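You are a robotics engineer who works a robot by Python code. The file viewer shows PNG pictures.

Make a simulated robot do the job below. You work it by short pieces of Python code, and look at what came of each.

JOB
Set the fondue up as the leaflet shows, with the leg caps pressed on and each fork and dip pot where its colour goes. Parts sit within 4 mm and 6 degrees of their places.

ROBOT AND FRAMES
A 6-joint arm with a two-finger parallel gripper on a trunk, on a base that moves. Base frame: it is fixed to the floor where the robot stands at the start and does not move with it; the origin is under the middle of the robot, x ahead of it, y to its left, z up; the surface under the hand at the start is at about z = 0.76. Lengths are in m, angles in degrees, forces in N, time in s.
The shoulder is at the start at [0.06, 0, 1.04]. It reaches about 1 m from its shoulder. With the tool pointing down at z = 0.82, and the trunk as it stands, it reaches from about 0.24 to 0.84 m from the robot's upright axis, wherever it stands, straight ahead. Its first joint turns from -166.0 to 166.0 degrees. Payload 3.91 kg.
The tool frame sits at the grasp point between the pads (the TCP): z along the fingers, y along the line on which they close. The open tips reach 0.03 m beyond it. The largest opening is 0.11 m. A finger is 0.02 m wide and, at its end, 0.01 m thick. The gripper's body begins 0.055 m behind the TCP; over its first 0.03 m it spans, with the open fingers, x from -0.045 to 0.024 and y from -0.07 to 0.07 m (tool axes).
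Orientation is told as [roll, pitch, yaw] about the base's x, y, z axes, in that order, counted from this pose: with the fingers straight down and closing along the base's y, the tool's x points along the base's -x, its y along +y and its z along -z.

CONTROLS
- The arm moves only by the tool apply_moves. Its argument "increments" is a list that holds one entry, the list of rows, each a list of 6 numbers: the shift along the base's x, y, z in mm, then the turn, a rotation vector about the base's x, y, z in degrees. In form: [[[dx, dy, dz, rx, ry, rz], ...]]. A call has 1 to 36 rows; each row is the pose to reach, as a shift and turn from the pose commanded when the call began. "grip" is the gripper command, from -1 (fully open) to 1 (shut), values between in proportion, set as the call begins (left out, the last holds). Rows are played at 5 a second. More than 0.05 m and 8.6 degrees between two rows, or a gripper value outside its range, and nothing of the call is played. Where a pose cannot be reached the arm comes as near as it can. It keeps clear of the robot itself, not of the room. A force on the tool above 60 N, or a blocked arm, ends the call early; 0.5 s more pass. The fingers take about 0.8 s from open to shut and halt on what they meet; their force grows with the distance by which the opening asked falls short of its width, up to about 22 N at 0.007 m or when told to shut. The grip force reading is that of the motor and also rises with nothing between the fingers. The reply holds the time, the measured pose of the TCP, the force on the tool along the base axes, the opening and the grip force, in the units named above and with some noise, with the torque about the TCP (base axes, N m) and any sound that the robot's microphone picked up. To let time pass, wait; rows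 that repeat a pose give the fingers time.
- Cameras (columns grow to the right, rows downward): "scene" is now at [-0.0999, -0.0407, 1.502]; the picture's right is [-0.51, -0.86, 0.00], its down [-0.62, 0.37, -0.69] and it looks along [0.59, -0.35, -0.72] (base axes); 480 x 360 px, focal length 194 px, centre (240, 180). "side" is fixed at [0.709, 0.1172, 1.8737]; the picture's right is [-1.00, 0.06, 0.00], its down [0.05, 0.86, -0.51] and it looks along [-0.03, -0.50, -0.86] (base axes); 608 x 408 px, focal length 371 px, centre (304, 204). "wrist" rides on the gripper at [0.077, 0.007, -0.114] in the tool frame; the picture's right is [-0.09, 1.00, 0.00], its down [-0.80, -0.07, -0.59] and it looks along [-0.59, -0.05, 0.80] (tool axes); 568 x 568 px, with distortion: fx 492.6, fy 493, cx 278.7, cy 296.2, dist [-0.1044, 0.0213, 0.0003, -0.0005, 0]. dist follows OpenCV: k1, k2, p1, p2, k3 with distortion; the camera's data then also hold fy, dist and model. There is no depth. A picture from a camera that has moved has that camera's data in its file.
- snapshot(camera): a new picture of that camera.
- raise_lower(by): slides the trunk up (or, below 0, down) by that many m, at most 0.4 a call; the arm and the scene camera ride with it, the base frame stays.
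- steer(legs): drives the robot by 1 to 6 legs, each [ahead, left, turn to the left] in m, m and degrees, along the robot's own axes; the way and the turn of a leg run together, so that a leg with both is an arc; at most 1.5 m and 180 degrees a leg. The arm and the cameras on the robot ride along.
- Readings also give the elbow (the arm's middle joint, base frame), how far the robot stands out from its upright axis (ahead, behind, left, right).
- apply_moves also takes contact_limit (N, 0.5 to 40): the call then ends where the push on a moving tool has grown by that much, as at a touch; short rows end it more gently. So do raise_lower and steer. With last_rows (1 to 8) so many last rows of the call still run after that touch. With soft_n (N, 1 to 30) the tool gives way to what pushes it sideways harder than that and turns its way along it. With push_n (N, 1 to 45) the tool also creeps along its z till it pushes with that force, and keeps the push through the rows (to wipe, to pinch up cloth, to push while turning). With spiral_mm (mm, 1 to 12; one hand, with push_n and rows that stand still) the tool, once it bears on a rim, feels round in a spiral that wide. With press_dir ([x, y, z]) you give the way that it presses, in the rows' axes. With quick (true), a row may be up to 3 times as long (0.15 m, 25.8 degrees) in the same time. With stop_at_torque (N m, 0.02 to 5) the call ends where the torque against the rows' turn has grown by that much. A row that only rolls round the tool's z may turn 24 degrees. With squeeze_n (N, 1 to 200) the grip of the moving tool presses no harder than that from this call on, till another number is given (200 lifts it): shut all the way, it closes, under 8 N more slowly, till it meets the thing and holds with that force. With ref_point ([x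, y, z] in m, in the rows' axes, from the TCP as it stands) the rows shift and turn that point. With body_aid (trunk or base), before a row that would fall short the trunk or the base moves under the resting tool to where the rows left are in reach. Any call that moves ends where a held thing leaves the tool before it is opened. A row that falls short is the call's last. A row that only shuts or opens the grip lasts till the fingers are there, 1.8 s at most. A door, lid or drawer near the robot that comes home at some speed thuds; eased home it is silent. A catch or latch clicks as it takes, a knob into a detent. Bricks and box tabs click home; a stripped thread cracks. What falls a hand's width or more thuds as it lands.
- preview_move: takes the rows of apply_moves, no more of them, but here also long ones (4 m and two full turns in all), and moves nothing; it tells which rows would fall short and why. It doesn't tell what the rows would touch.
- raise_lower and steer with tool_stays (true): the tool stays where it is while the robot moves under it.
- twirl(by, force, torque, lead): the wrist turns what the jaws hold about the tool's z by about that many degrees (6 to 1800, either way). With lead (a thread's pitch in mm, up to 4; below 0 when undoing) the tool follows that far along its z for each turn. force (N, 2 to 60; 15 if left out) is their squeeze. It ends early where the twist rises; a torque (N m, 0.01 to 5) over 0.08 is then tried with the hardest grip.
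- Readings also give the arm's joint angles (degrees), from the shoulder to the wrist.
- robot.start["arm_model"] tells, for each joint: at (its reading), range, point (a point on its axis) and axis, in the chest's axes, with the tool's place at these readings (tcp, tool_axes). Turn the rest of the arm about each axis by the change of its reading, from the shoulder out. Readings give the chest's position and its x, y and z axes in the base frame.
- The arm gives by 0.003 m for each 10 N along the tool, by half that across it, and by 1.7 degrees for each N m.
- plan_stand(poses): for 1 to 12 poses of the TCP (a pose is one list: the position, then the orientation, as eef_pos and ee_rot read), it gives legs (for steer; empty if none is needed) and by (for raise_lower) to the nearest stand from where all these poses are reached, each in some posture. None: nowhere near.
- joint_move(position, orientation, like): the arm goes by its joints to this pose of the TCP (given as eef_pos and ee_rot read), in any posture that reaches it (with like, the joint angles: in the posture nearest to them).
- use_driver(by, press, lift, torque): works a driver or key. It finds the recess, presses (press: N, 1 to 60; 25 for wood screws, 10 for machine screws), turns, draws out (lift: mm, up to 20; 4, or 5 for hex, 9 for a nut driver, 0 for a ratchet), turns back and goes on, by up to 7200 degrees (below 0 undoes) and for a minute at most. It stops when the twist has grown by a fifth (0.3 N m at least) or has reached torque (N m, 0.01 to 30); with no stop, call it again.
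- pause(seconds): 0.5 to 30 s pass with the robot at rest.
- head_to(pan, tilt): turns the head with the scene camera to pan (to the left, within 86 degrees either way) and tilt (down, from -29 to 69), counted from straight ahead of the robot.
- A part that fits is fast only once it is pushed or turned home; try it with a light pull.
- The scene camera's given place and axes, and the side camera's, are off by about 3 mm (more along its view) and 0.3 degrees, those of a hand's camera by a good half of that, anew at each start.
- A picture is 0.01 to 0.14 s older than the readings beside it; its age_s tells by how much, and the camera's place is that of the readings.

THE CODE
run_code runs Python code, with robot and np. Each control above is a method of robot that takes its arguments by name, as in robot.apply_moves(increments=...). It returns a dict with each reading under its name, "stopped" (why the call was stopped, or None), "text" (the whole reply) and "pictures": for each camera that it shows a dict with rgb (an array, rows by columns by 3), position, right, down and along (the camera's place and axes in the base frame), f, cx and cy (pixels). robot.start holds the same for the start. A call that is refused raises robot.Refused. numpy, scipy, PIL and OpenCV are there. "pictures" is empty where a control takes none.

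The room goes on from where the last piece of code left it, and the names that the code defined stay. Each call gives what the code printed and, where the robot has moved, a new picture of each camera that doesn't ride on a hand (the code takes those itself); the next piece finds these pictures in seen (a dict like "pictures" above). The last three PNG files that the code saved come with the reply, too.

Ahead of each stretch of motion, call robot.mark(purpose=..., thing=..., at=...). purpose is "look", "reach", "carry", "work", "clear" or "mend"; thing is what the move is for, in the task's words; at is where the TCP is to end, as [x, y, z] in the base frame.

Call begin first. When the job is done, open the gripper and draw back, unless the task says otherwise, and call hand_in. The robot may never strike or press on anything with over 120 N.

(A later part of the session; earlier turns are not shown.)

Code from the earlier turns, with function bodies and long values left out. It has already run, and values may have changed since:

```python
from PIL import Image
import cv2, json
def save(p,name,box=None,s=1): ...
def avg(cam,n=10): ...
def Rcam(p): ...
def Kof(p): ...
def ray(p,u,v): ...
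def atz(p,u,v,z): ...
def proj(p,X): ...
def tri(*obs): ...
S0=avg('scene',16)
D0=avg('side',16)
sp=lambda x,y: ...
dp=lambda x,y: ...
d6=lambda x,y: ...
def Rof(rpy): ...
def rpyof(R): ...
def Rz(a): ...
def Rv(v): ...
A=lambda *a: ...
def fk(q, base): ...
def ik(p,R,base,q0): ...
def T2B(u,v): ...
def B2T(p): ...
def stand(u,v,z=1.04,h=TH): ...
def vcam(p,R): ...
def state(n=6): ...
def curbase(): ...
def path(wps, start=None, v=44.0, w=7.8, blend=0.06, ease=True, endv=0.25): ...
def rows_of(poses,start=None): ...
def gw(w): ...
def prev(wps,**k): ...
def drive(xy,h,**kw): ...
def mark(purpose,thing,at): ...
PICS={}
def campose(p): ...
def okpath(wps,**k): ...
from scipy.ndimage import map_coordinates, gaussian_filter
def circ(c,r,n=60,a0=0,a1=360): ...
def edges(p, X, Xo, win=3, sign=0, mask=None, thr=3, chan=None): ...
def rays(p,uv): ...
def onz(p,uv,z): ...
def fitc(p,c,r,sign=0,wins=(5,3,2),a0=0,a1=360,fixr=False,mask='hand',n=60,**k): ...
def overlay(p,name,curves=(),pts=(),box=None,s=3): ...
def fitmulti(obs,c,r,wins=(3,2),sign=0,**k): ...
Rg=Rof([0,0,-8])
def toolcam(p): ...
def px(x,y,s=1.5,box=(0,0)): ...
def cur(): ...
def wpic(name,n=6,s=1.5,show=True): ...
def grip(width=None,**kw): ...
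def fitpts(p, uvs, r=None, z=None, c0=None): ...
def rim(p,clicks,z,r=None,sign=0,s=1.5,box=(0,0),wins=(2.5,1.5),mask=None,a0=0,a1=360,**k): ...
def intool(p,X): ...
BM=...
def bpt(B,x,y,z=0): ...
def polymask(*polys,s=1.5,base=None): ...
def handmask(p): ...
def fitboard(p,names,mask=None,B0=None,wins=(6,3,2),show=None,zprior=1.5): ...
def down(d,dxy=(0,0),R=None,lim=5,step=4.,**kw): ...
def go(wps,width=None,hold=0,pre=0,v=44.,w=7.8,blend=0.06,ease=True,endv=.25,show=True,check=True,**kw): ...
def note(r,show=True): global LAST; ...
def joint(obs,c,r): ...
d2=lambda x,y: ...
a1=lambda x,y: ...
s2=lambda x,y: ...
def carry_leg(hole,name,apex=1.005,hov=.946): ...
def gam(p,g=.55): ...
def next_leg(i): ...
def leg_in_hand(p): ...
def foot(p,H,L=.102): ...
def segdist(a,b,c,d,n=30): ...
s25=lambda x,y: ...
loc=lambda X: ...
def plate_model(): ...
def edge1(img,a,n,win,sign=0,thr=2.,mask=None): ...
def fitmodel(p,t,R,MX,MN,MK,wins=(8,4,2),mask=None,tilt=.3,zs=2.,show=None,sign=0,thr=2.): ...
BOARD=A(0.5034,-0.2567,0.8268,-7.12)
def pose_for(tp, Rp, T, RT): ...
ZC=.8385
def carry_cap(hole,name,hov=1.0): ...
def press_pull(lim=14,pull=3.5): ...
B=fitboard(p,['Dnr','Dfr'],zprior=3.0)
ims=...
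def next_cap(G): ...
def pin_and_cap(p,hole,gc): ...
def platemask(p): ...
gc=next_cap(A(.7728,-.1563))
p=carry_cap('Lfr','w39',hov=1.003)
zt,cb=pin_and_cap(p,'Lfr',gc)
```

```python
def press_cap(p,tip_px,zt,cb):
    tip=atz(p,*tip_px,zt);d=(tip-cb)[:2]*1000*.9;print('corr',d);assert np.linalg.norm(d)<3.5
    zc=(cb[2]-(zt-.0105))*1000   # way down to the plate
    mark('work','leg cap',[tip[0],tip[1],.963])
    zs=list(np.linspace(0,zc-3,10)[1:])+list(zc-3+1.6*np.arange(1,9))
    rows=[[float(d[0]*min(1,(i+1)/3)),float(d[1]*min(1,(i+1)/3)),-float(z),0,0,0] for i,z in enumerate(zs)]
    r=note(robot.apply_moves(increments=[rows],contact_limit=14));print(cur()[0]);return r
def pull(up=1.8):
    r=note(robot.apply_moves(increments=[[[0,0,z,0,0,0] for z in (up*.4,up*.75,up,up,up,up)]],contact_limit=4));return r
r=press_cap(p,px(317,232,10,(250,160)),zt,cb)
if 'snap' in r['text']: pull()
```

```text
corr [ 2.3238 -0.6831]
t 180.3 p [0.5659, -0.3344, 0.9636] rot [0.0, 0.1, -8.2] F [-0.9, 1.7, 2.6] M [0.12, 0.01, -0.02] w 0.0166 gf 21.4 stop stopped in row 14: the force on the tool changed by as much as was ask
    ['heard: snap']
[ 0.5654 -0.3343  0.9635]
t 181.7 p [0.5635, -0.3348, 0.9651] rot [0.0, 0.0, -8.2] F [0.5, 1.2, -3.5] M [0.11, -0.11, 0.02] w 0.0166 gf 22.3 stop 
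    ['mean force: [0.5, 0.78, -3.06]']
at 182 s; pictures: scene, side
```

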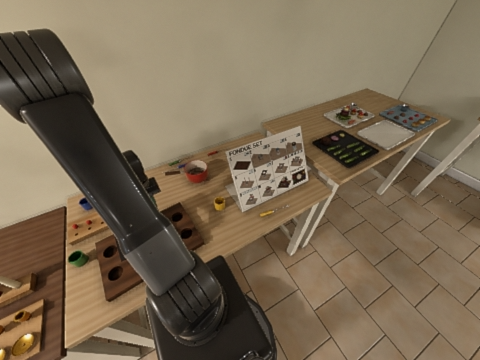

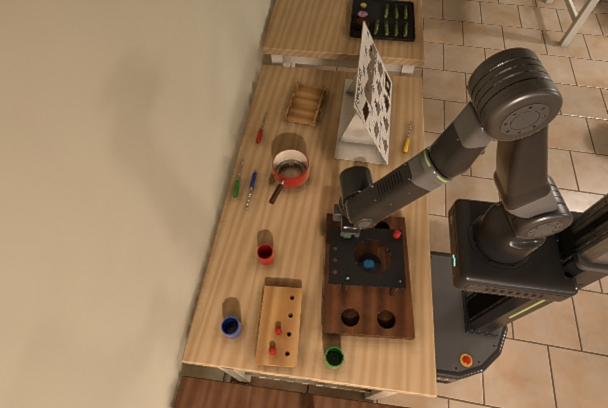

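```python
c=atz(gc,*px(712,288),ZC);print(c)
gc=next_cap((c+A(.771,-.0978,ZC))/2);save(gc,'b.png',(0,0,568,380),1.5)
p=carry_cap('Lnl','w40',hov=1.003)
zt,cb=pin_and_cap(p,'Lnl',gc)
```

```text
[ 0.7704 -0.0977  0.8385]
t 182.4 p [0.5639, -0.3337, 0.9657] rot [0.0, 0.1, -8.2] F [0.2, -0.4, 0.5] M [0.01, 0.0, 0.0] w 0.0337 gf 0.1 stop 
    ['mean force: [0.15, 0.54, -1.33]']
t 186.1 p [0.7714, -0.097, 0.8545] rot [-0.1, -0.2, -7.8] F [0.1, -0.4, -1.3] M [-0.02, 0.03, -0.01] w 0.0337 gf 0.1 stop 
t 186.8 p [0.7718, -0.0973, 0.8548] rot [-0.1, -0.1, -7.8] F [0.9, 0.1, -0.3] M [0.02, 0.01, 0.0] w 0.0169 gf 22.0 stop 
    ['mean force: [0.29, 0.02, 0.17]']
t 190.4 p [0.4419, -0.1811, 1.0037] rot [-0.1, -0.2, -7.8] F [0.1, 0.6, -0.9] M [0.02, 0.0, 0.0] w 0.0169 gf 21.4 stop 
board [ 0.5032 -0.2564  0.8277 -7.148 ] sd 0.091 {'Dnl': 77, 'Dfl': 53}
pred tip px [282.6022 186.9173] cap edge v 191.5 cap in tool [0.0008 0.0003 0.0327]
at 190 s; pictures: scene, side, b.png, w40.png, a.png
```

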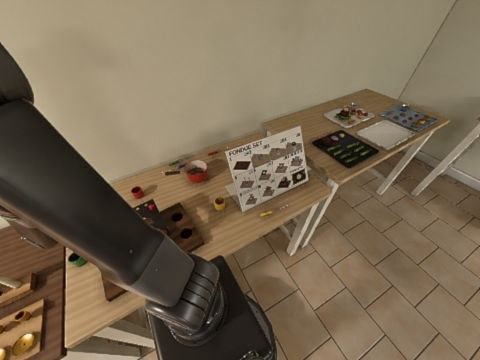

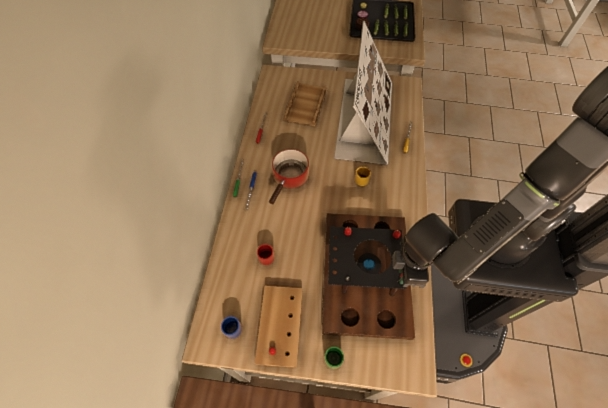

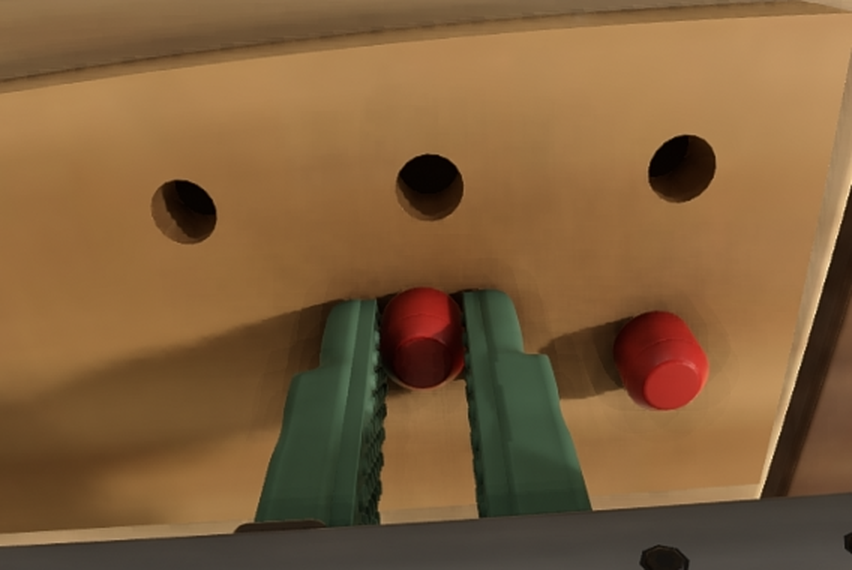

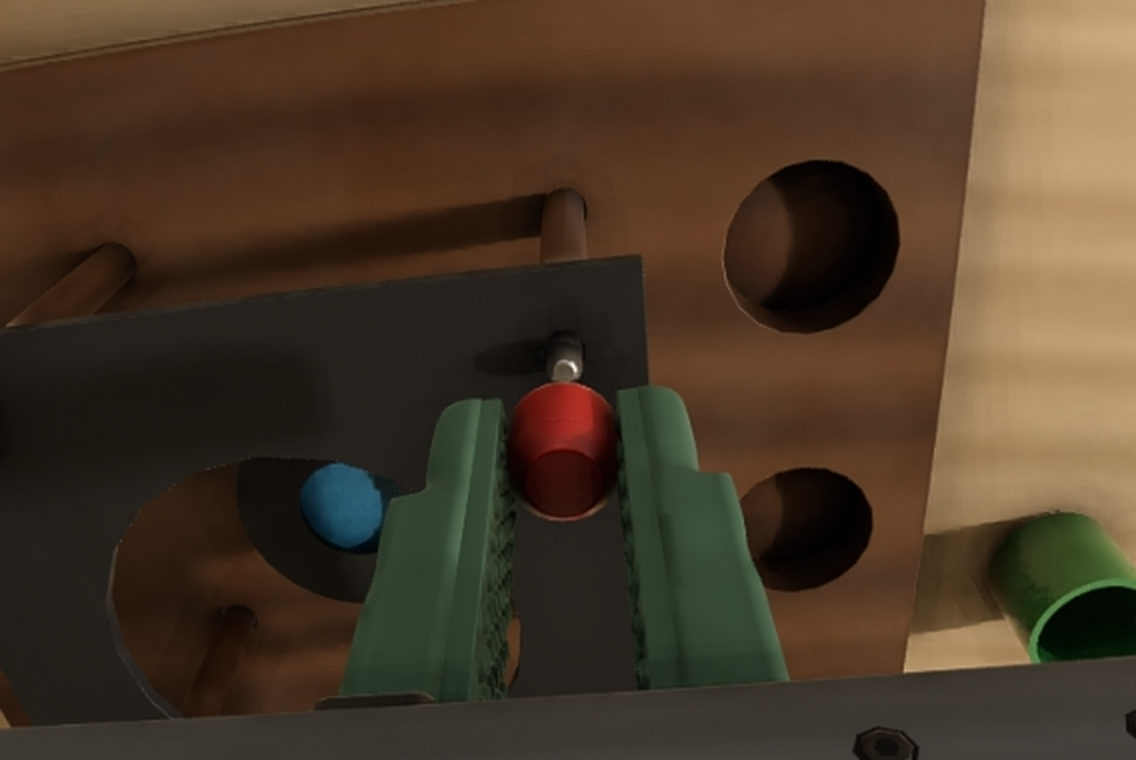

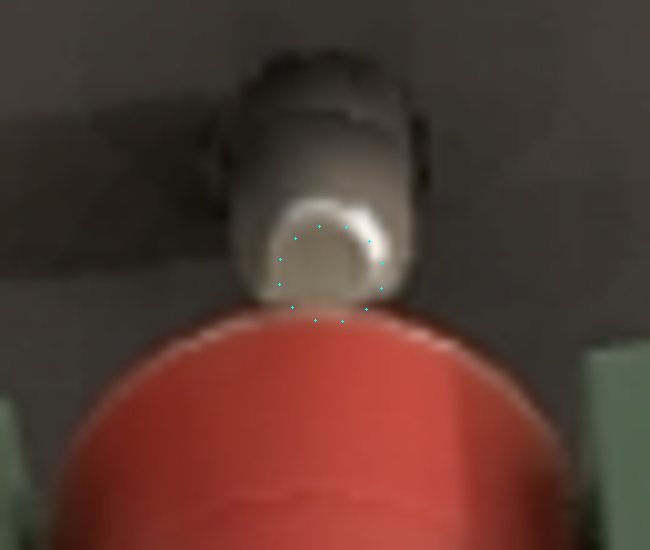

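```python
c=atz(gc,*px(672,384),ZC);print(c)
r=press_cap(p,px(325,260,10,(250,160)),zt,cb)
assert 'snap' in r['text'];r=pull(1.6);assert 'pop' not in r['text'] and float(r['mean force'][2])<-.8
gc=next_cap(c)
p=carry_cap('Lfl','w41',hov=1.003)
zt,cb=pin_and_cap(p,'Lfl',gc)
```

```text
[ 0.7876 -0.0476  0.8385]
corr [ 1.7339 -0.2532]
t 194.1 p [0.4449, -0.1816, 0.9627] rot [0.0, -0.2, -7.8] F [0.2, 1.4, 3.0] M [0.0, -0.01, -0.01] w 0.0169 gf 22.3 stop stopped in row 16: the force on the tool changed by as much as was ask
    ['heard: snap']
[ 0.4458 -0.1816  0.9628]
t 195.5 p [0.4442, -0.1823, 0.9646] rot [0.0, -0.2, -7.8] F [0.4, 0.0, -2.7] M [0.0, -0.02, 0.0] w 0.0169 gf 22.0 stop 
    ['mean force: [0.3, 0.24, -2.33]']
t 196.1 p [0.4443, -0.1804, 0.967] rot [-0.1, -0.2, -7.8] F [0.7, -0.4, 0.1] M [0.03, 0.01, 0.01] w 0.0337 gf 0.1 stop 
    ['mean force: [-0.1, 0.2, -1.22]']
t 199.9 p [0.7885, -0.0478, 0.8537] rot [-0.1, -0.1, -8.2] F [-0.2, -1.1, 2.8] M [0.0, 0.04, -0.01] w 0.0333 gf 0.1 stop 
t 200.6 p [0.7884, -0.0473, 0.8543] rot [-0.1, 0.0, -8.2] F [-0.8, -1.3, 4.1] M [-0.03, 0.02, 0.02] w 0.0169 gf 22.3 stop 
    ['mean force: [-0.18, -0.94, 3.54]']
t 203.5 p [0.5787, -0.2, 1.005] rot [-0.2, 0.0, -8.2] F [0.5, 0.3, 0.4] M [0.0, 0.0, 0.01] w 0.0169 gf 22.1 stop 
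board [ 0.5036 -0.2563  0.8274 -7.12  ] sd 0.08 {'Dfl': 77}
pred tip px [287.9014 180.4756] cap edge v 192.5 cap in tool [0.0009 0.0003 0.0317]
at 204 s; pictures: scene, side, w41.png, a.png
```

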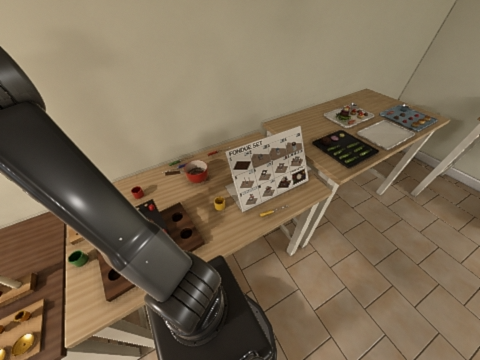

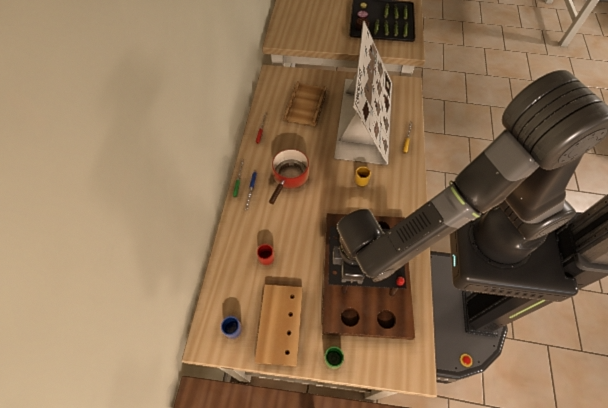

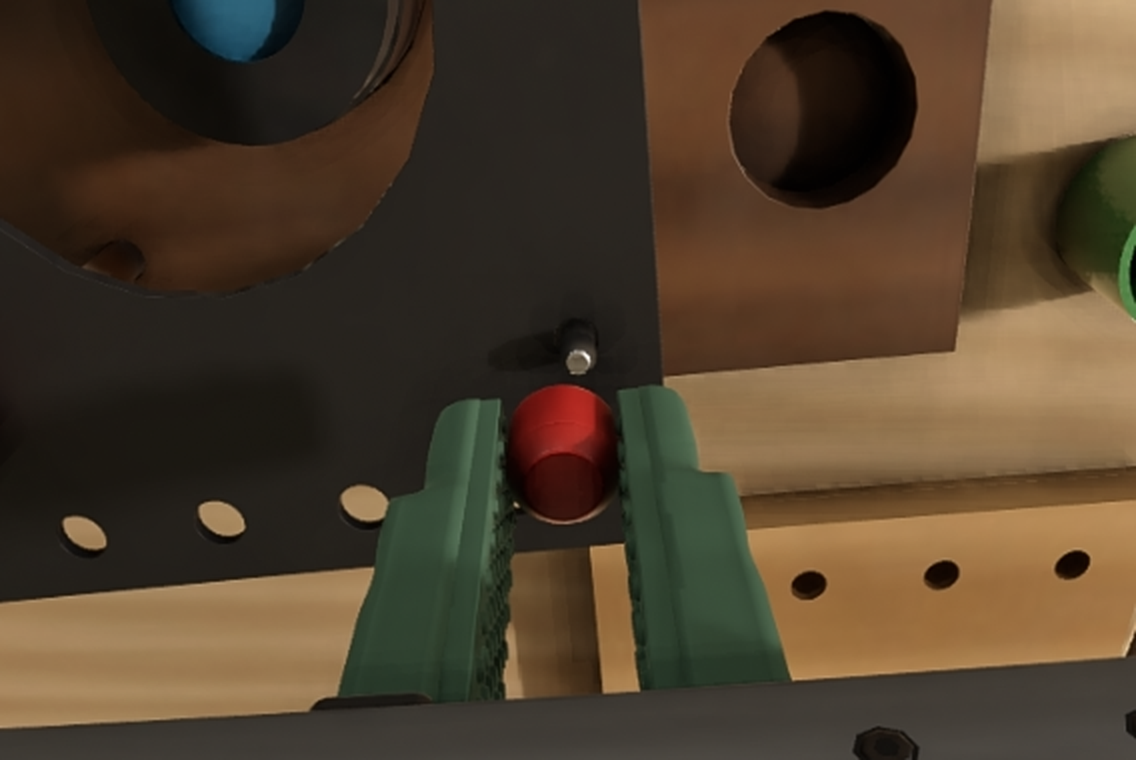

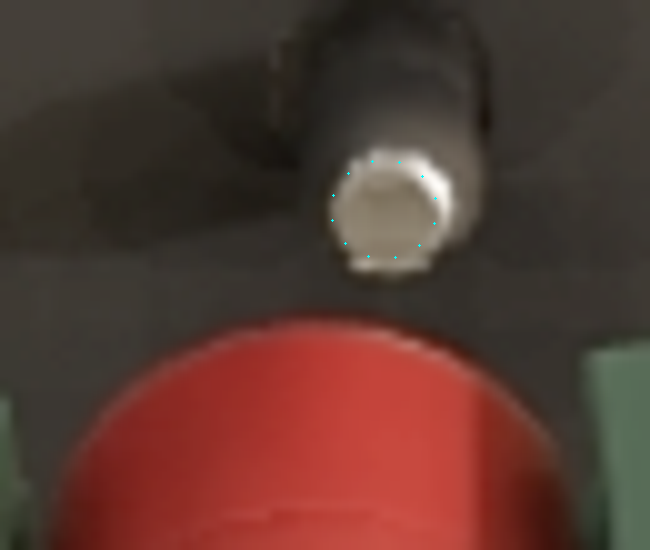

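```python
r=press_cap(p,px(390,209,10,(250,160)),zt,cb)
assert 'snap' in r['text'];r=pull(1.6)
```

```text
corr [1.0455 2.126 ]
t 207.0 p [0.5791, -0.1961, 0.9633] rot [-0.1, 0.0, -8.2] F [0.5, -1.0, 2.9] M [-0.05, -0.04, 0.0] w 0.0169 gf 22.0 stop stopped in row 15: the force on the tool changed by as much as was ask
    ['heard: snap']
[ 0.5795 -0.1962  0.9627]
t 208.5 p [0.5791, -0.1958, 0.9634] rot [-0.2, -0.1, -8.2] F [0.1, -0.9, -1.9] M [-0.09, -0.03, 0.0] w 0.0169 gf 21.7 stop 
    ['mean force: [0.15, -0.42, -2.4]']
at 208 s; pictures: scene, side
```

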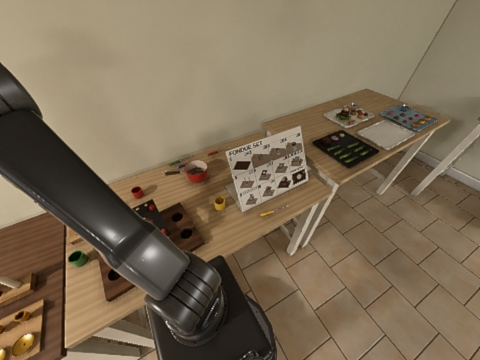

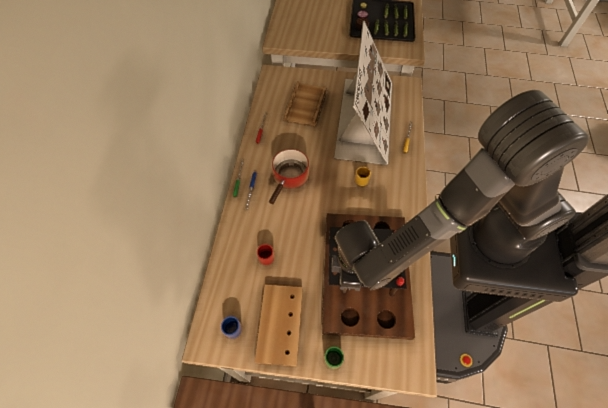

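```python
b=rim(PICS['w5'],[(800,107),(706,205),(765,265),(735,140),(830,240)],.848,sign=1);print('blue',b['c'],b['r'],b['sd'])
b2=rim(PICS['w5'],[(800,93),(693,210),(765,276),(725,130),(835,250)],.848);print('blue out',b2['c'],b2['r'],b2['sd'])
r1=rim(PICS['w18'],[(195,516),(144,560),(272,578),(215,621)],.848,s=2,sign=1);print('red',r1['c'],r1['r'],r1['sd'])
r2=rim(PICS['w1'],[(420,415),(386,440),(453,440),(419,466)],.848,sign=1);print('red',r2['c'],r2['r'],joint([(PICS['w18'],r1['e']),(PICS['w1'],r2['e'])],r1['c'],r1['r']))
y1=rim(PICS['w3'],[(316,285),(281,312),(351,315),(318,342)],.848,sign=1);print('yellow',y1['c'],y1['r'],y1['sd'])
g1=rim(PICS['w0'],[(285,296),(249,325),(321,330),(286,359)],.848,sign=1);print('green',g1['c'],g1['r'],g1['sd'])
for n,f in (('g',g1),('y',y1),('r',r1),('b',b)): d=fitc(D0,f['c'],.0216,sign=1,wins=(1.5,1.5));print(n,'side',d['c'],d['r'])
for X,yaw in [(A(.893,-.116,.86),83),(A(.437,-.39,.87),83),(A(.471,-.113,.87),-97),(A(.471,-.113,1.0),-97),(A(.437,-.39,1.04),83)]: print(ik(X,Rof([0,0,yaw]),curbase(),[0,40,0,80,0,60,-yaw]))
```

```text
blue [ 0.896  -0.1183  0.848 ] 0.02132740591165116 0.03817952217103314
blue out [ 0.8959 -0.1183  0.848 ] 0.024289068022774838 0.034450230820735894
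red [ 0.8    -0.3233  0.848 ] 0.021479401682521247 0.06462252345778609
red [ 0.7992 -0.3249  0.848 ] 0.021576187048967188 (array([ 0.8024, -0.3259,  0.8437,  0.0218]), np.float64(0.12694540916540278))
yellow [ 0.4665 -0.5934  0.848 ] 0.02161170039187051 0.07783200956905378
green [ 0.6246 -0.0211  0.848 ] 0.02160609170931269 0.06051346391596109
g side [ 0.6228 -0.0222  0.848 ] 0.02155230431781508
y side [ 0.4661 -0.5939  0.848 ] 0.020547996014832457
r side [ 0.8001 -0.3263  0.848 ] 0.021730557085689467
b side [ 0.8954 -0.1168  0.848 ] 0.02154720360915838
(array([-28.5122,  85.8632,   0.    ,  18.072 ,   0.0113,  76.0259, -65.633 ]), np.float64(3.6011064180737596e-13))
(array([ -2.7937,  49.2483,   0.    , 121.1102,   0.1244,   9.6119, -91.477 ]), np.float64(5.397415660534385e-12))
(array([-48.7846,  50.2202,   0.    , 112.0718,  -0.0007,  17.6654, 134.6378]), np.float64(2.8650519925500604e-13))
(array([-48.7843,  30.1741,   0.    , 110.89  ,  -0.0009,  38.8933, 134.6394]), np.float64(1.7292538739455206e-13))
(array([ -2.7823,  19.2567,   0.    , 117.672 ,   0.0295,  43.0417, -91.3845]), np.float64(4.220009501236018e-13))
at 208 s; pictures: none, as the robot has not moved
```

```python
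q=PICS['w26'];ZT=.801
for n,a,z in [('red tip',(106,472),.806),('red ferr',(279,468),.807),('red cone',(258,468),.807),('red fork base',(152,471),.806),('blue tip',(987,412),.806),('blue ferr',(805,420),.807),('blue cone',(826,420),.807),('green tip',(570,522),.806),('green butt',(875,502),.807),('edge a',(0,574),ZT),('edge b',(1136,534),ZT),('edge c',(580,553),ZT)]:
    X=atz(q,*s2(*a),z);print(n,X,B2T(X))
print('handle dia',np.linalg.norm(atz(q,*s2(330,455),.807)-atz(q,*s2(330,481),.807)))
S2=avg('scene',16)
save(gam(S2,.7),'a.png',(340,0,480,220),6)
save(gam(D0,.7),'b.png',(240,30,330,85),12)
save(gam(q,.7),'c.png',(30,180,520,290),3)
```

```text
red tip [ 0.7978 -0.9346  0.806 ] [ 0.9588 -0.7686]
red ferr [ 0.8172 -0.8447  0.807 ] [ 0.961  -0.6766]
red cone [ 0.8146 -0.8552  0.807 ] [ 0.9604 -0.6875]
red fork base [ 0.8033 -0.9105  0.806 ] [ 0.9596 -0.7438]
blue tip [ 0.868  -0.4924  0.806 ] [ 0.9449 -0.321 ]
blue ferr [ 0.8519 -0.5825  0.807 ] [ 0.946  -0.4125]
blue cone [ 0.8542 -0.5723  0.807 ] [ 0.9463 -0.4021]
green tip [ 0.8839 -0.7085  0.806 ] [ 1.001  -0.5303]
green butt [ 0.9075 -0.5508  0.807 ] [ 0.9946 -0.371 ]
edge a [ 0.8446 -1.0318  0.801 ] [ 1.023  -0.8553]
edge b [ 0.9653 -0.4054  0.801 ] [ 1.0242 -0.2173]
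edge c [ 0.9076 -0.7083  0.801 ] [ 1.0242 -0.5257]
handle dia 0.015148918048616566
at 208 s; pictures: a.png, b.png, c.png
```

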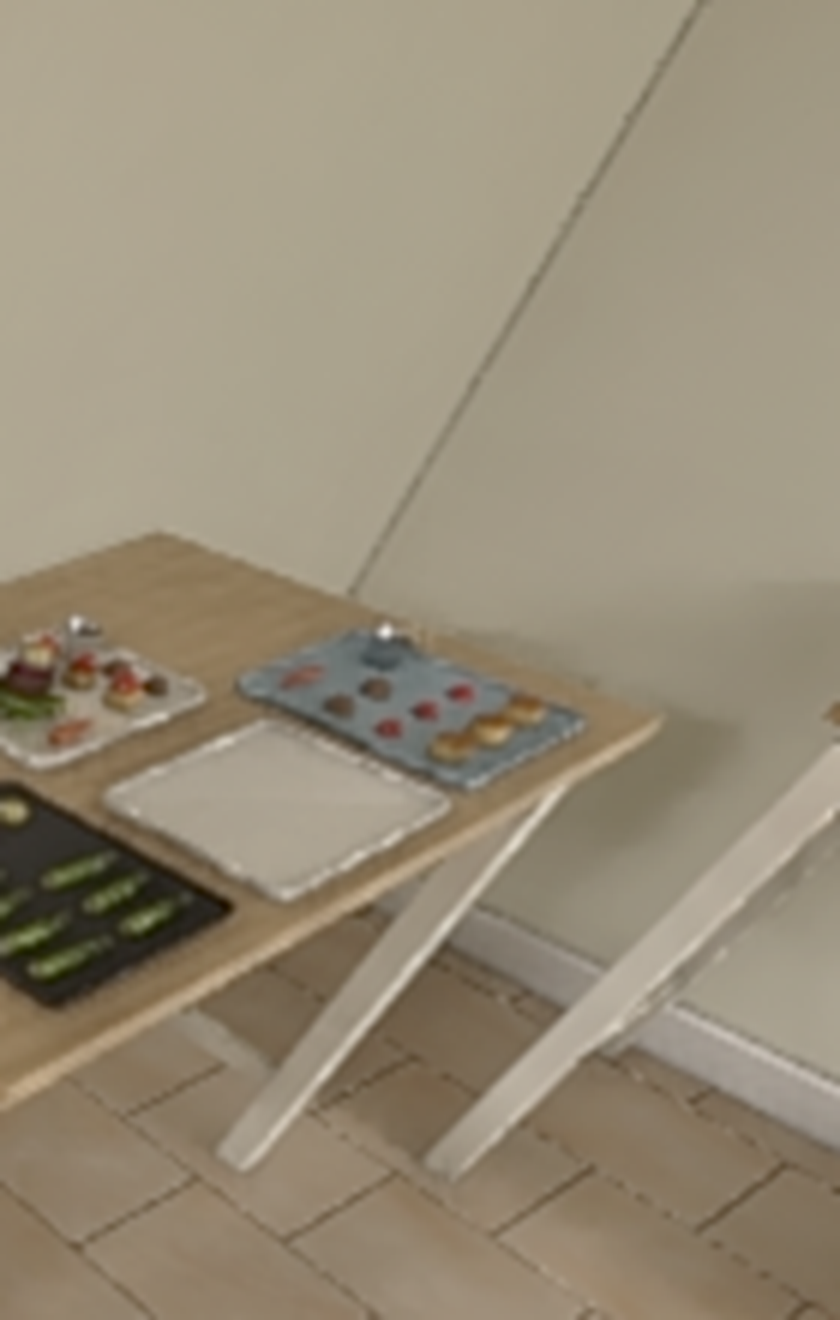

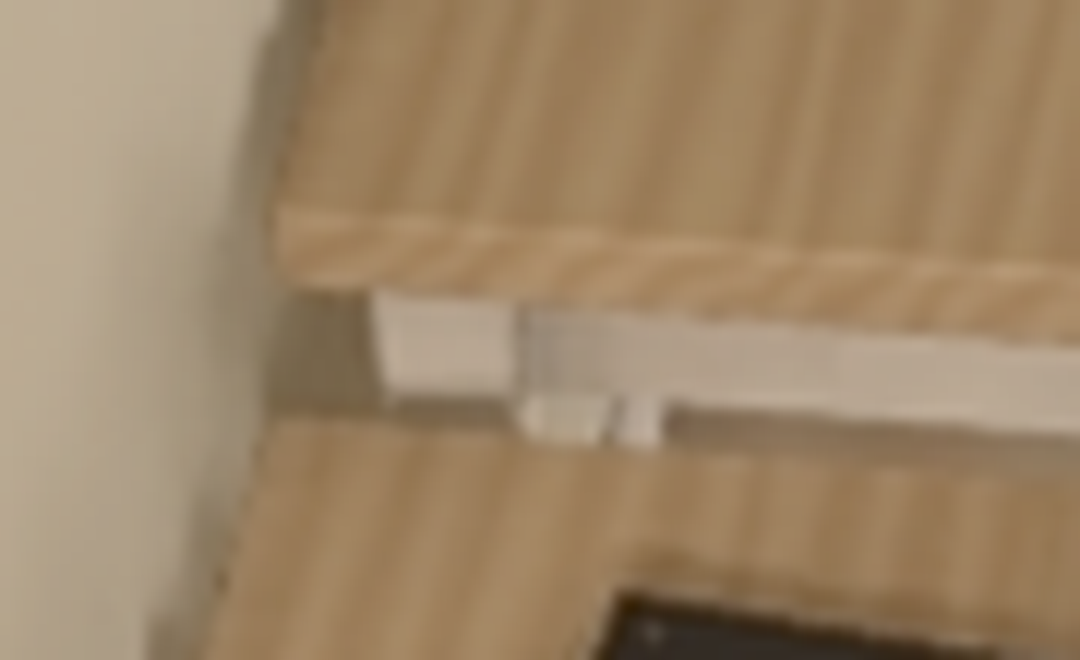

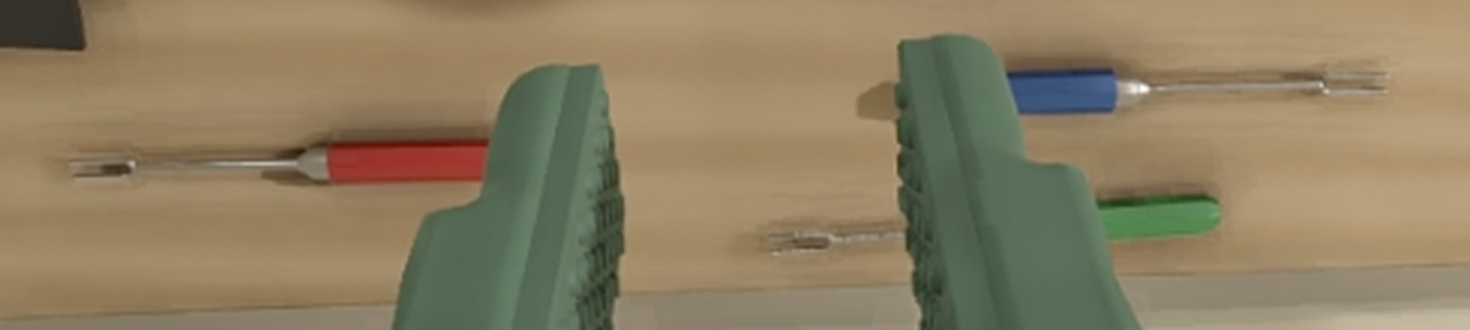

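```python
sa=lambda x,y:px(x,y,6,(340,0))
fl=[B2T(atz(S2,*sa(*a),0)) for a in [(450,948),(560,1008),(660,1060),(835,1155)]];print('right wall foot',fl)
for a in [(703,0),(530,290),(352,595)]:
    o_,d_=ray(S2,*sa(*a));oT=B2T(o_);dT=B2T(d_);v=np.mean([f[1] for f in fl])-.012;print('corner u',oT+dT*(v-oT[1])/dT[1],oT,dT[0]/dT[1])
print('tiles',[B2T(atz(D0,*a,0)) for a in [(443,60),(444,180),(445,240)]],[B2T(atz(D0,*a,0)) for a in [(440,267),(600,287)]])
print('table 2 corners',tri((S2,*sa(158,533)),(S0,433,82)),B2T(atz(S2,*sa(158,533),.85)),B2T(atz(S2,*sa(158,533),.83)),B2T(atz(S2,*sa(665,715),.83)))
print('t2 near back',B2T(atz(D0,*px(280,207,12,(240,30)),.83)),B2T(atz(D0,*px(272,420,12,(240,30)),.801)))
print('gap floor',B2T(atz(D0,*px(668,425,12,(240,30)),0)),B2T(atz(D0,*px(615,420,12,(240,30)),0.08)))
import glob;print(sorted(glob.glob('pics/*'))[-8:])
save(gam(S0,.7),'a.png',(0,120,170,320),6)
save(gam(D0,.7),'b.png',(150,340,300,408),8)
save(gam(PICS['w0'],.5),'c.png',(220,0,340,360),3)
```

```text
right wall foot [array([ 0.5211, -3.1787]), array([ 0.3067, -3.1714]), array([ 0.1336, -3.1734]), array([-0.1395, -3.1648])]
corner u [ 1.0632 -3.1841] [ 0.0363 -0.2877] -0.3545699618511525
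corner u [ 1.0642 -3.1841] [ 0.0363 -0.2877] -0.35489640950576706
corner u [ 1.0589 -3.1841] [ 0.0363 -0.2877] -0.3530695464356843
tiles [array([-0.0684, -2.2281]), array([-0.0085, -1.1169]), array([ 0.0107, -0.711 ])] [array([ 0.047 , -0.5474]), array([-0.7679, -0.5422])]
table 2 corners (array([ 0.5771, -2.4004,  0.8719]), [np.float64(4.7), np.float64(4.7)]) [ 1.0511 -2.3079] [ 1.0787 -2.363 ] [ 0.3733 -2.3906]
t2 near back [ 1.03  -1.119] [ 1.0212 -1.0409]
gap floor [ 1.0339 -2.0302] [ 1.0506 -1.9333]
['pics/715_scene.json', 'pics/715_scene.png', 'pics/716_scene.json', 'pics/716_scene.png', 'pics/717_scene.json', 'pics/717_scene.png', 'pics/718_scene.json', 'pics/718_scene.png']
at 208 s; pictures: a.png, b.png, c.png
```

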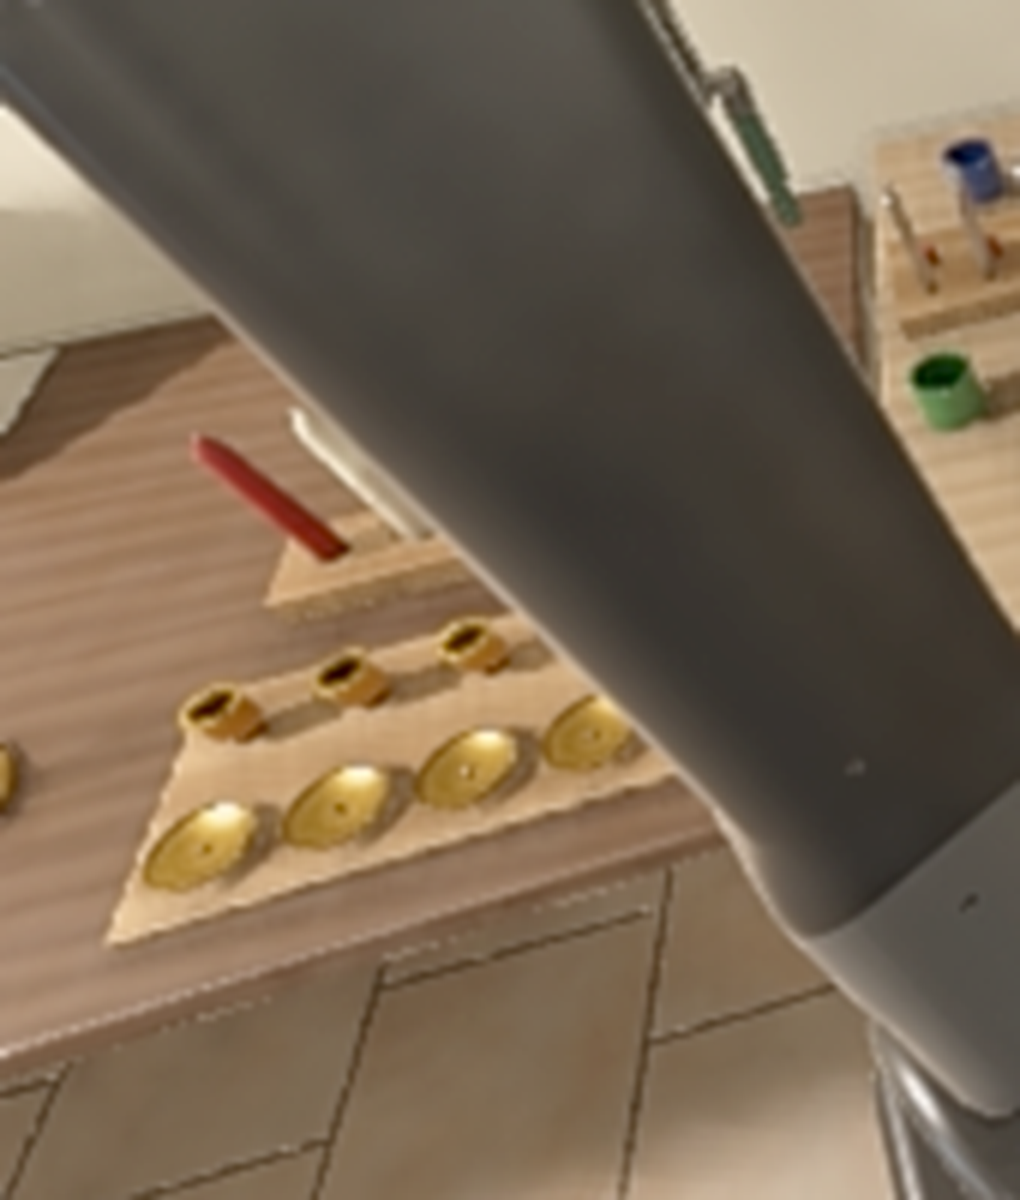

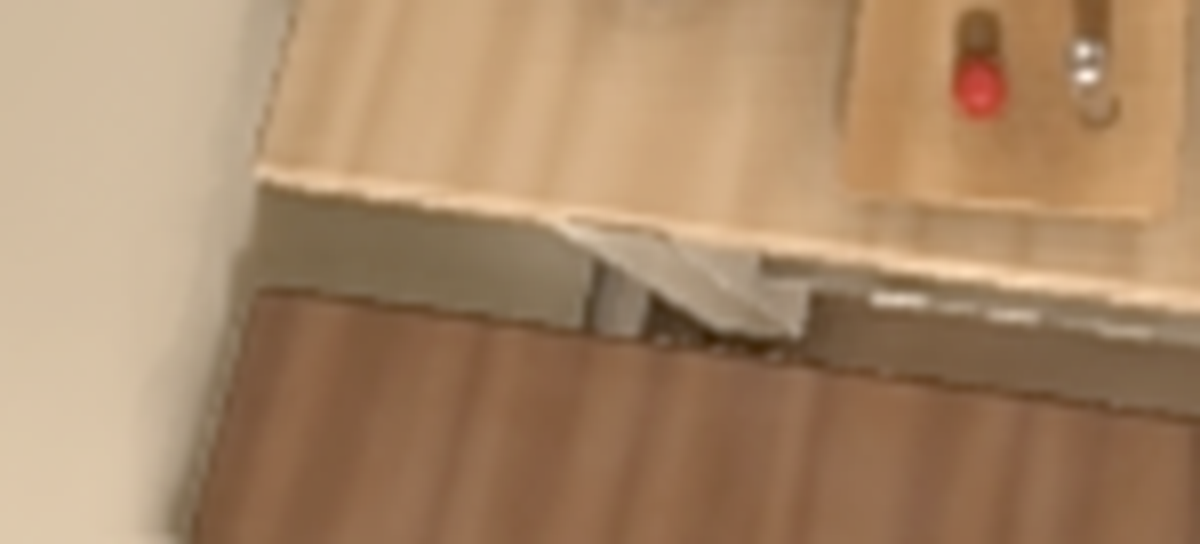

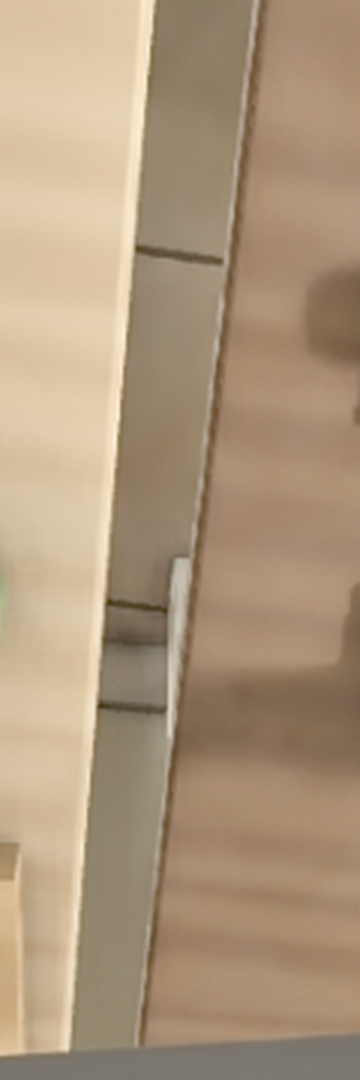

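```python
w0=PICS['w0']
print('foot',B2T(atz(D0,*px(647,320,8,(150,340)),0)),B2T(atz(w0,*px(135,643,3,(220,0)),0)))
for z in (.07,.08,.09,.1): print(z,B2T(atz(D0,*px(589,300,8,(150,340)),z)),B2T(atz(w0,*px(133,711,3,(220,0)),z)))
```

```text
foot [1.0299 0.1271] [1.0383 0.1785]
0.07 [1.0507 0.1258] [1.0709 0.1811]
0.08 [1.0486 0.1265] [1.0652 0.1809]
0.09 [1.0465 0.1272] [1.0596 0.1807]
0.1 [1.0444 0.1279] [1.0539 0.1804]
at 208 s; pictures: none, as the robot has not moved
```

```python
DIP={'green':A(.6236,-.0215,.846),'red':A(.8008,-.3255,.846),'blue':A(.8965,-.1178,.846),'yellow':A(.4668,-.5936,.846)}
RL_=Rof([0,0,-97.1]);RR_=Rof([0,0,82.9])
P,R=cur();G=DIP['green']+A(0,0,.014)
mark('clear','leg cap',A(P[0],P[1],1.0));grip(.034)
go([(A(P[0],P[1],1.0),R)],endv=.8,show=False)
mark('reach','green dip pot',G)
go([(A(.60,-.11,1.03),Rof([0,0,-55])),(A(G[0],G[1],1.01),RL_)],width=.078,endv=.5)
note(robot.raise_lower(by=-0.08))
p=wpic('w42',s=1.5)
```

```text
t 209.2 p [0.5799, -0.1971, 0.9634] rot [-0.2, 0.0, -8.2] F [0.3, 0.9, -0.2] M [0.02, -0.01, 0.02] w 0.0342 gf 0.0 stop 
    ['mean force: [-0.05, -0.45, -1.13]']
t 214.1 p [0.6247, -0.0234, 1.0091] rot [0.2, 0.0, -96.8] F [-0.4, -0.5, -0.1] M [-0.01, 0.02, 0.04] w 0.0783 gf 0.1 stop 
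t 215.7 p [0.6255, -0.0231, 0.9302] rot [0.2, 0.0, -96.8] F [-0.1, -0.7, -1.4] M [0.02, 0.02, 0.01] w 0.0783 gf 0.1 stop
at 216 s; pictures: scene, side, w42.png
```

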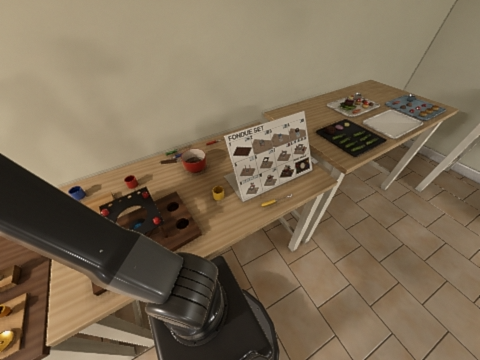

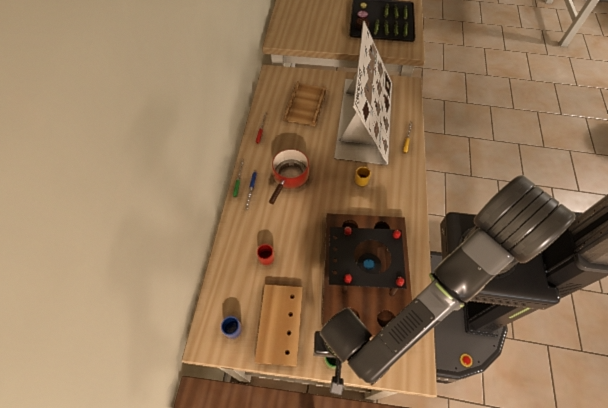

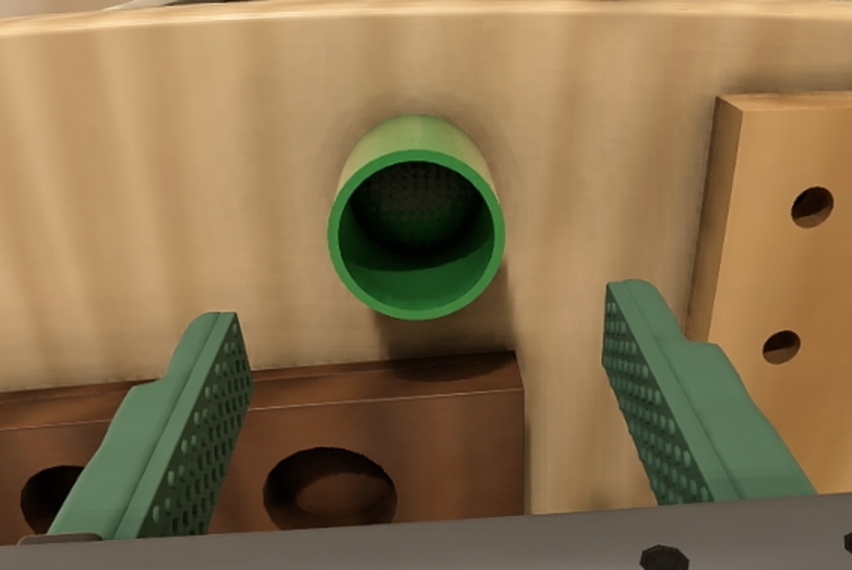

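```python
RI=.0218
def diprim(p,c,wins=(8,3,1.5)):
    f=fitc(p,c,RI,sign=1,wins=wins,mask=handmask(p)*0|polymask([(0,540),(852,485),(852,852),(0,852)]),n=90,fixr=True,chan=lambda g:g.max(2))
    f=fitc(p,f['c'],RI,sign=1,wins=(2,1.5),mask=polymask([(0,540),(852,485),(852,852),(0,852)]),n=90,chan=lambda g:g.max(2))
    c,_,sd=fitpts(p,f['e'],r=RI,c0=f['c']);print('rim',c,'sd',round(sd,2),f['n'],'tool',intool(p,c));return c
def grab_dip(G,R,name):
    mark('reach',name+' dip pot',G)
    r=grip();assert .045<r['width']<.052,r['width']
def hover_dip(hole,R,name,via):
    H=bpt(BOARD,*BM[hole][:2]);tgt=A(H[0],H[1],.908)
    mark('carry',name+' dip pot',A(H[0],H[1],.87))
    go(via+[(tgt+A(0,0,.035),R,.02),(tgt,R)],v=42,endv=.12)
    p=wpic('d_'+name,n=8)
    P,Rr=p['tcp'];c=diprim(p,P+Rr@A(0,0,.016))
    m=np.zeros((568,568),np.uint8);pts=np.vstack([proj(p,circ(c,.0258)),proj(p,circ(c-A(0,0,.046),.0258))]);cv2.fillConvexPoly(m,cv2.convexHull(pts.astype(np.int32)),1)
    B=fitboard(p,['Dnr','Dfr','Dnl','Dfl'],mask=m|platemask(p),zprior=.7,show='a.png')
    d=(bpt(B,*BM[hole][:2])-c)[:2];print('corr',d*1000,'tilt',rpyof(Rr));return d
p=PICS['w42'];c=diprim(p,DIP['green'])
G=A(c[0],c[1],.862);mark('reach','green dip pot',G)
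go([(G,RL_)],v=26,endv=.15);grab_dip(G,RL_,'green')
d=hover_dip('Dnl',RL_,'green',[(G+A(0,0,.075),RL_,.04)])
```

```text
rim [ 0.6247 -0.0233  0.8444] sd 0.03 90 tool [ 0.0004 -0.0015  0.0858]
t 217.1 p [0.6239, -0.0228, 0.8619] rot [-0.2, -0.1, -97.2] F [0.8, 0.0, 0.4] M [0.05, -0.03, 0.03] w 0.0783 gf 0.0 stop 
t 218.4 p [0.6237, -0.023, 0.8623] rot [-0.2, -0.1, -97.2] F [-0.5, -1.1, 0.7] M [-0.05, 0.04, 0.02] w 0.0491 gf 22.4 stop 
    ['mean force: [-0.03, -0.21, -0.08]']
t 220.9 p [0.471, -0.1114, 0.9072] rot [-0.1, 0.2, -97.2] F [-0.1, 0.1, -0.6] M [-0.01, 0.01, 0.0] w 0.0491 gf 21.5 stop 
rim [ 0.4715 -0.1118  0.8898] sd 0.03 90 tool [0.0005 0.     0.0183]
board [ 0.5019 -0.2569  0.8258 -7.1162] sd 0.112 {'Dnl': 23, 'Dfl': 60}
corr [-1.7858 -1.0709] tilt [ -0.0805   0.1267 -97.1539]
at 221 s; pictures: scene, side, d_green.png, a.png
```

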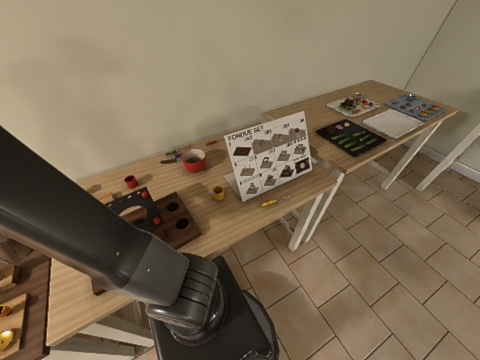

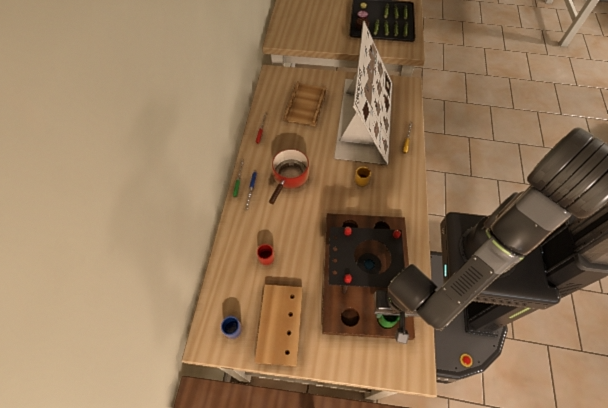

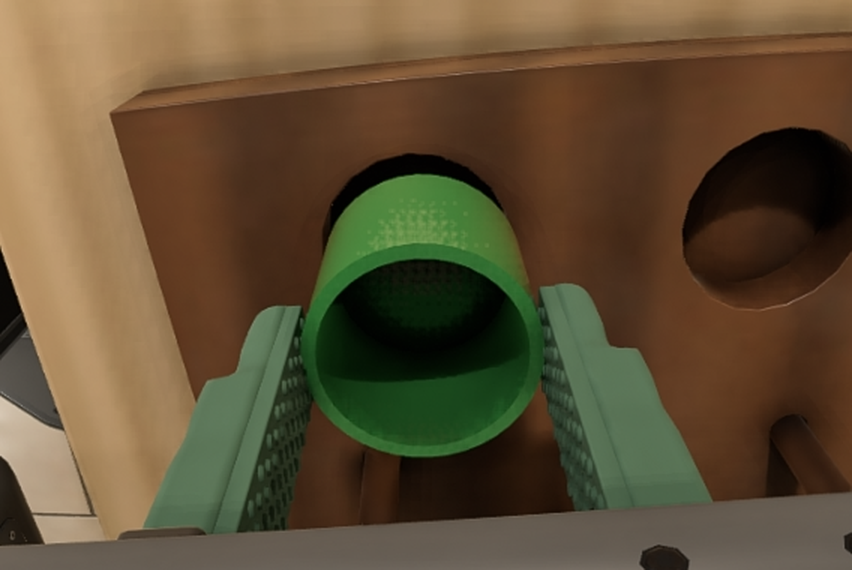

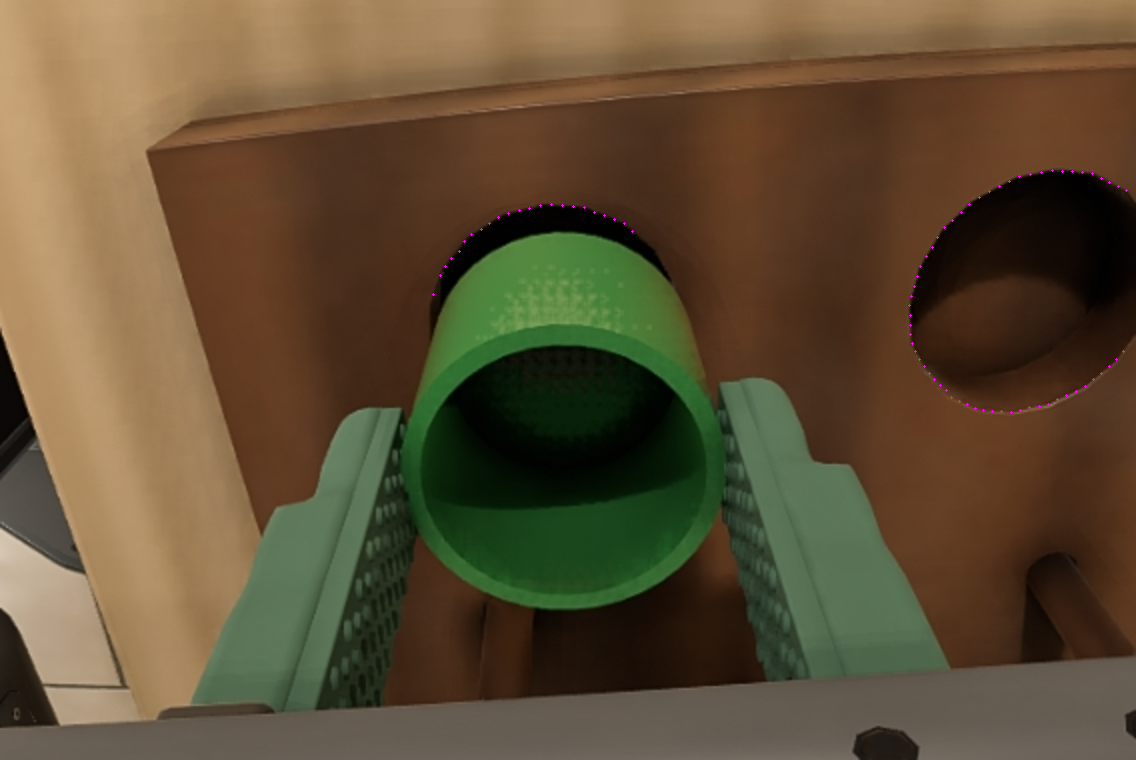

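```python
down(.044,d*.85,lim=5,step=3.7);print(cur()[0])
```

```text
t 223.8 p [0.4694, -0.1124, 0.8707] rot [-0.1, 0.1, -97.2] F [-0.5, -0.1, -0.8] M [0.0, -0.02, 0.0] w 0.0491 gf 22.4 stop stopped in row 12: the force on the tool changed by as much as was ask
[ 0.4694 -0.1132  0.8708]
at 224 s; pictures: scene, side
```

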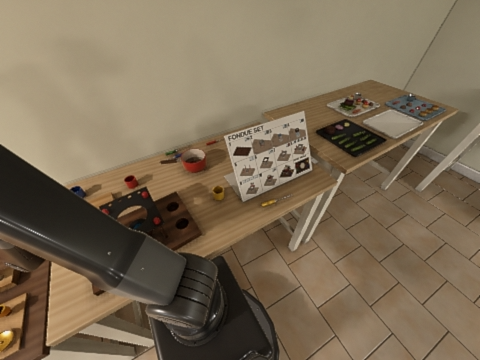

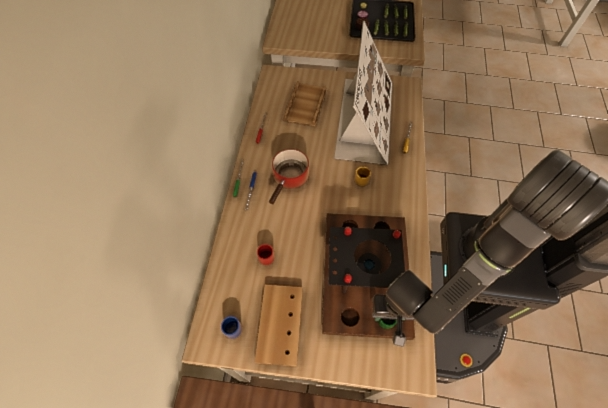

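```python
P,R=cur();G=DIP['red'].copy();G[2]=.862
mark('clear','green dip pot',P+A(0,0,.06));grip(.076)
mark('reach','red dip pot',G)
corner=bpt(BOARD,.215,.15);corner[2]=.935
go([(P+A(0,0,.062),RL_,.025),(corner,RL_,.06),(G+A(0,0,.07),RL_,.035),(G,RL_)],v=42,endv=.12)
grab_dip(G,RL_,'red')
d=hover_dip('Dfl',RL_,'red',[(G+A(0,0,.075),RL_,.04),(corner+A(0,0,.005),RL_,.06)])
assert np.linalg.norm(d)<.004
down(.044,d*.85,lim=5,step=3.7);print(cur()[0])
```

```text
t 224.6 p [0.4687, -0.1122, 0.8696] rot [-0.1, 0.1, -97.2] F [-0.4, 0.6, -0.6] M [-0.01, -0.01, 0.0] w 0.0763 gf 0.1 stop 
    ['mean force: [-0.05, 0.04, 0.33]']
t 229.2 p [0.8016, -0.3255, 0.862] rot [-0.1, 0.1, -97.2] F [0.7, 0.2, 0.3] M [0.0, 0.0, -0.01] w 0.0763 gf 0.0 stop 
t 230.4 p [0.8018, -0.325, 0.8631] rot [0.1, 0.2, -97.2] F [1.7, 0.3, 2.3] M [-0.03, -0.02, 0.02] w 0.0482 gf 22.1 stop 
    ['mean force: [0.49, -0.33, 1.03]']
t 233.9 p [0.5689, -0.1231, 0.9073] rot [-0.2, -0.2, -97.2] F [0.5, 0.2, -0.3] M [0.02, -0.01, 0.0] w 0.0482 gf 22.0 stop 
rim [ 0.5693 -0.1257  0.8893] sd 0.04 89 tool [-0.0013  0.      0.0179]
board [ 0.5012 -0.2558  0.8261 -7.8268] sd 0.094 {'Dnl': 7, 'Dfl': 30}
corr [0.1379 0.8444] tilt [ -0.1636  -0.1955 -97.1484]
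t 236.8 p [0.5715, -0.1224, 0.871] rot [-0.2, -0.2, -97.2] F [0.1, -0.4, -0.5] M [0.02, -0.03, 0.0] w 0.0482 gf 21.9 stop stopped in row 12: the force on the tool changed by as much as was ask
[ 0.5717 -0.1235  0.8706]
at 237 s; pictures: scene, side, d_red.png, a.png
```

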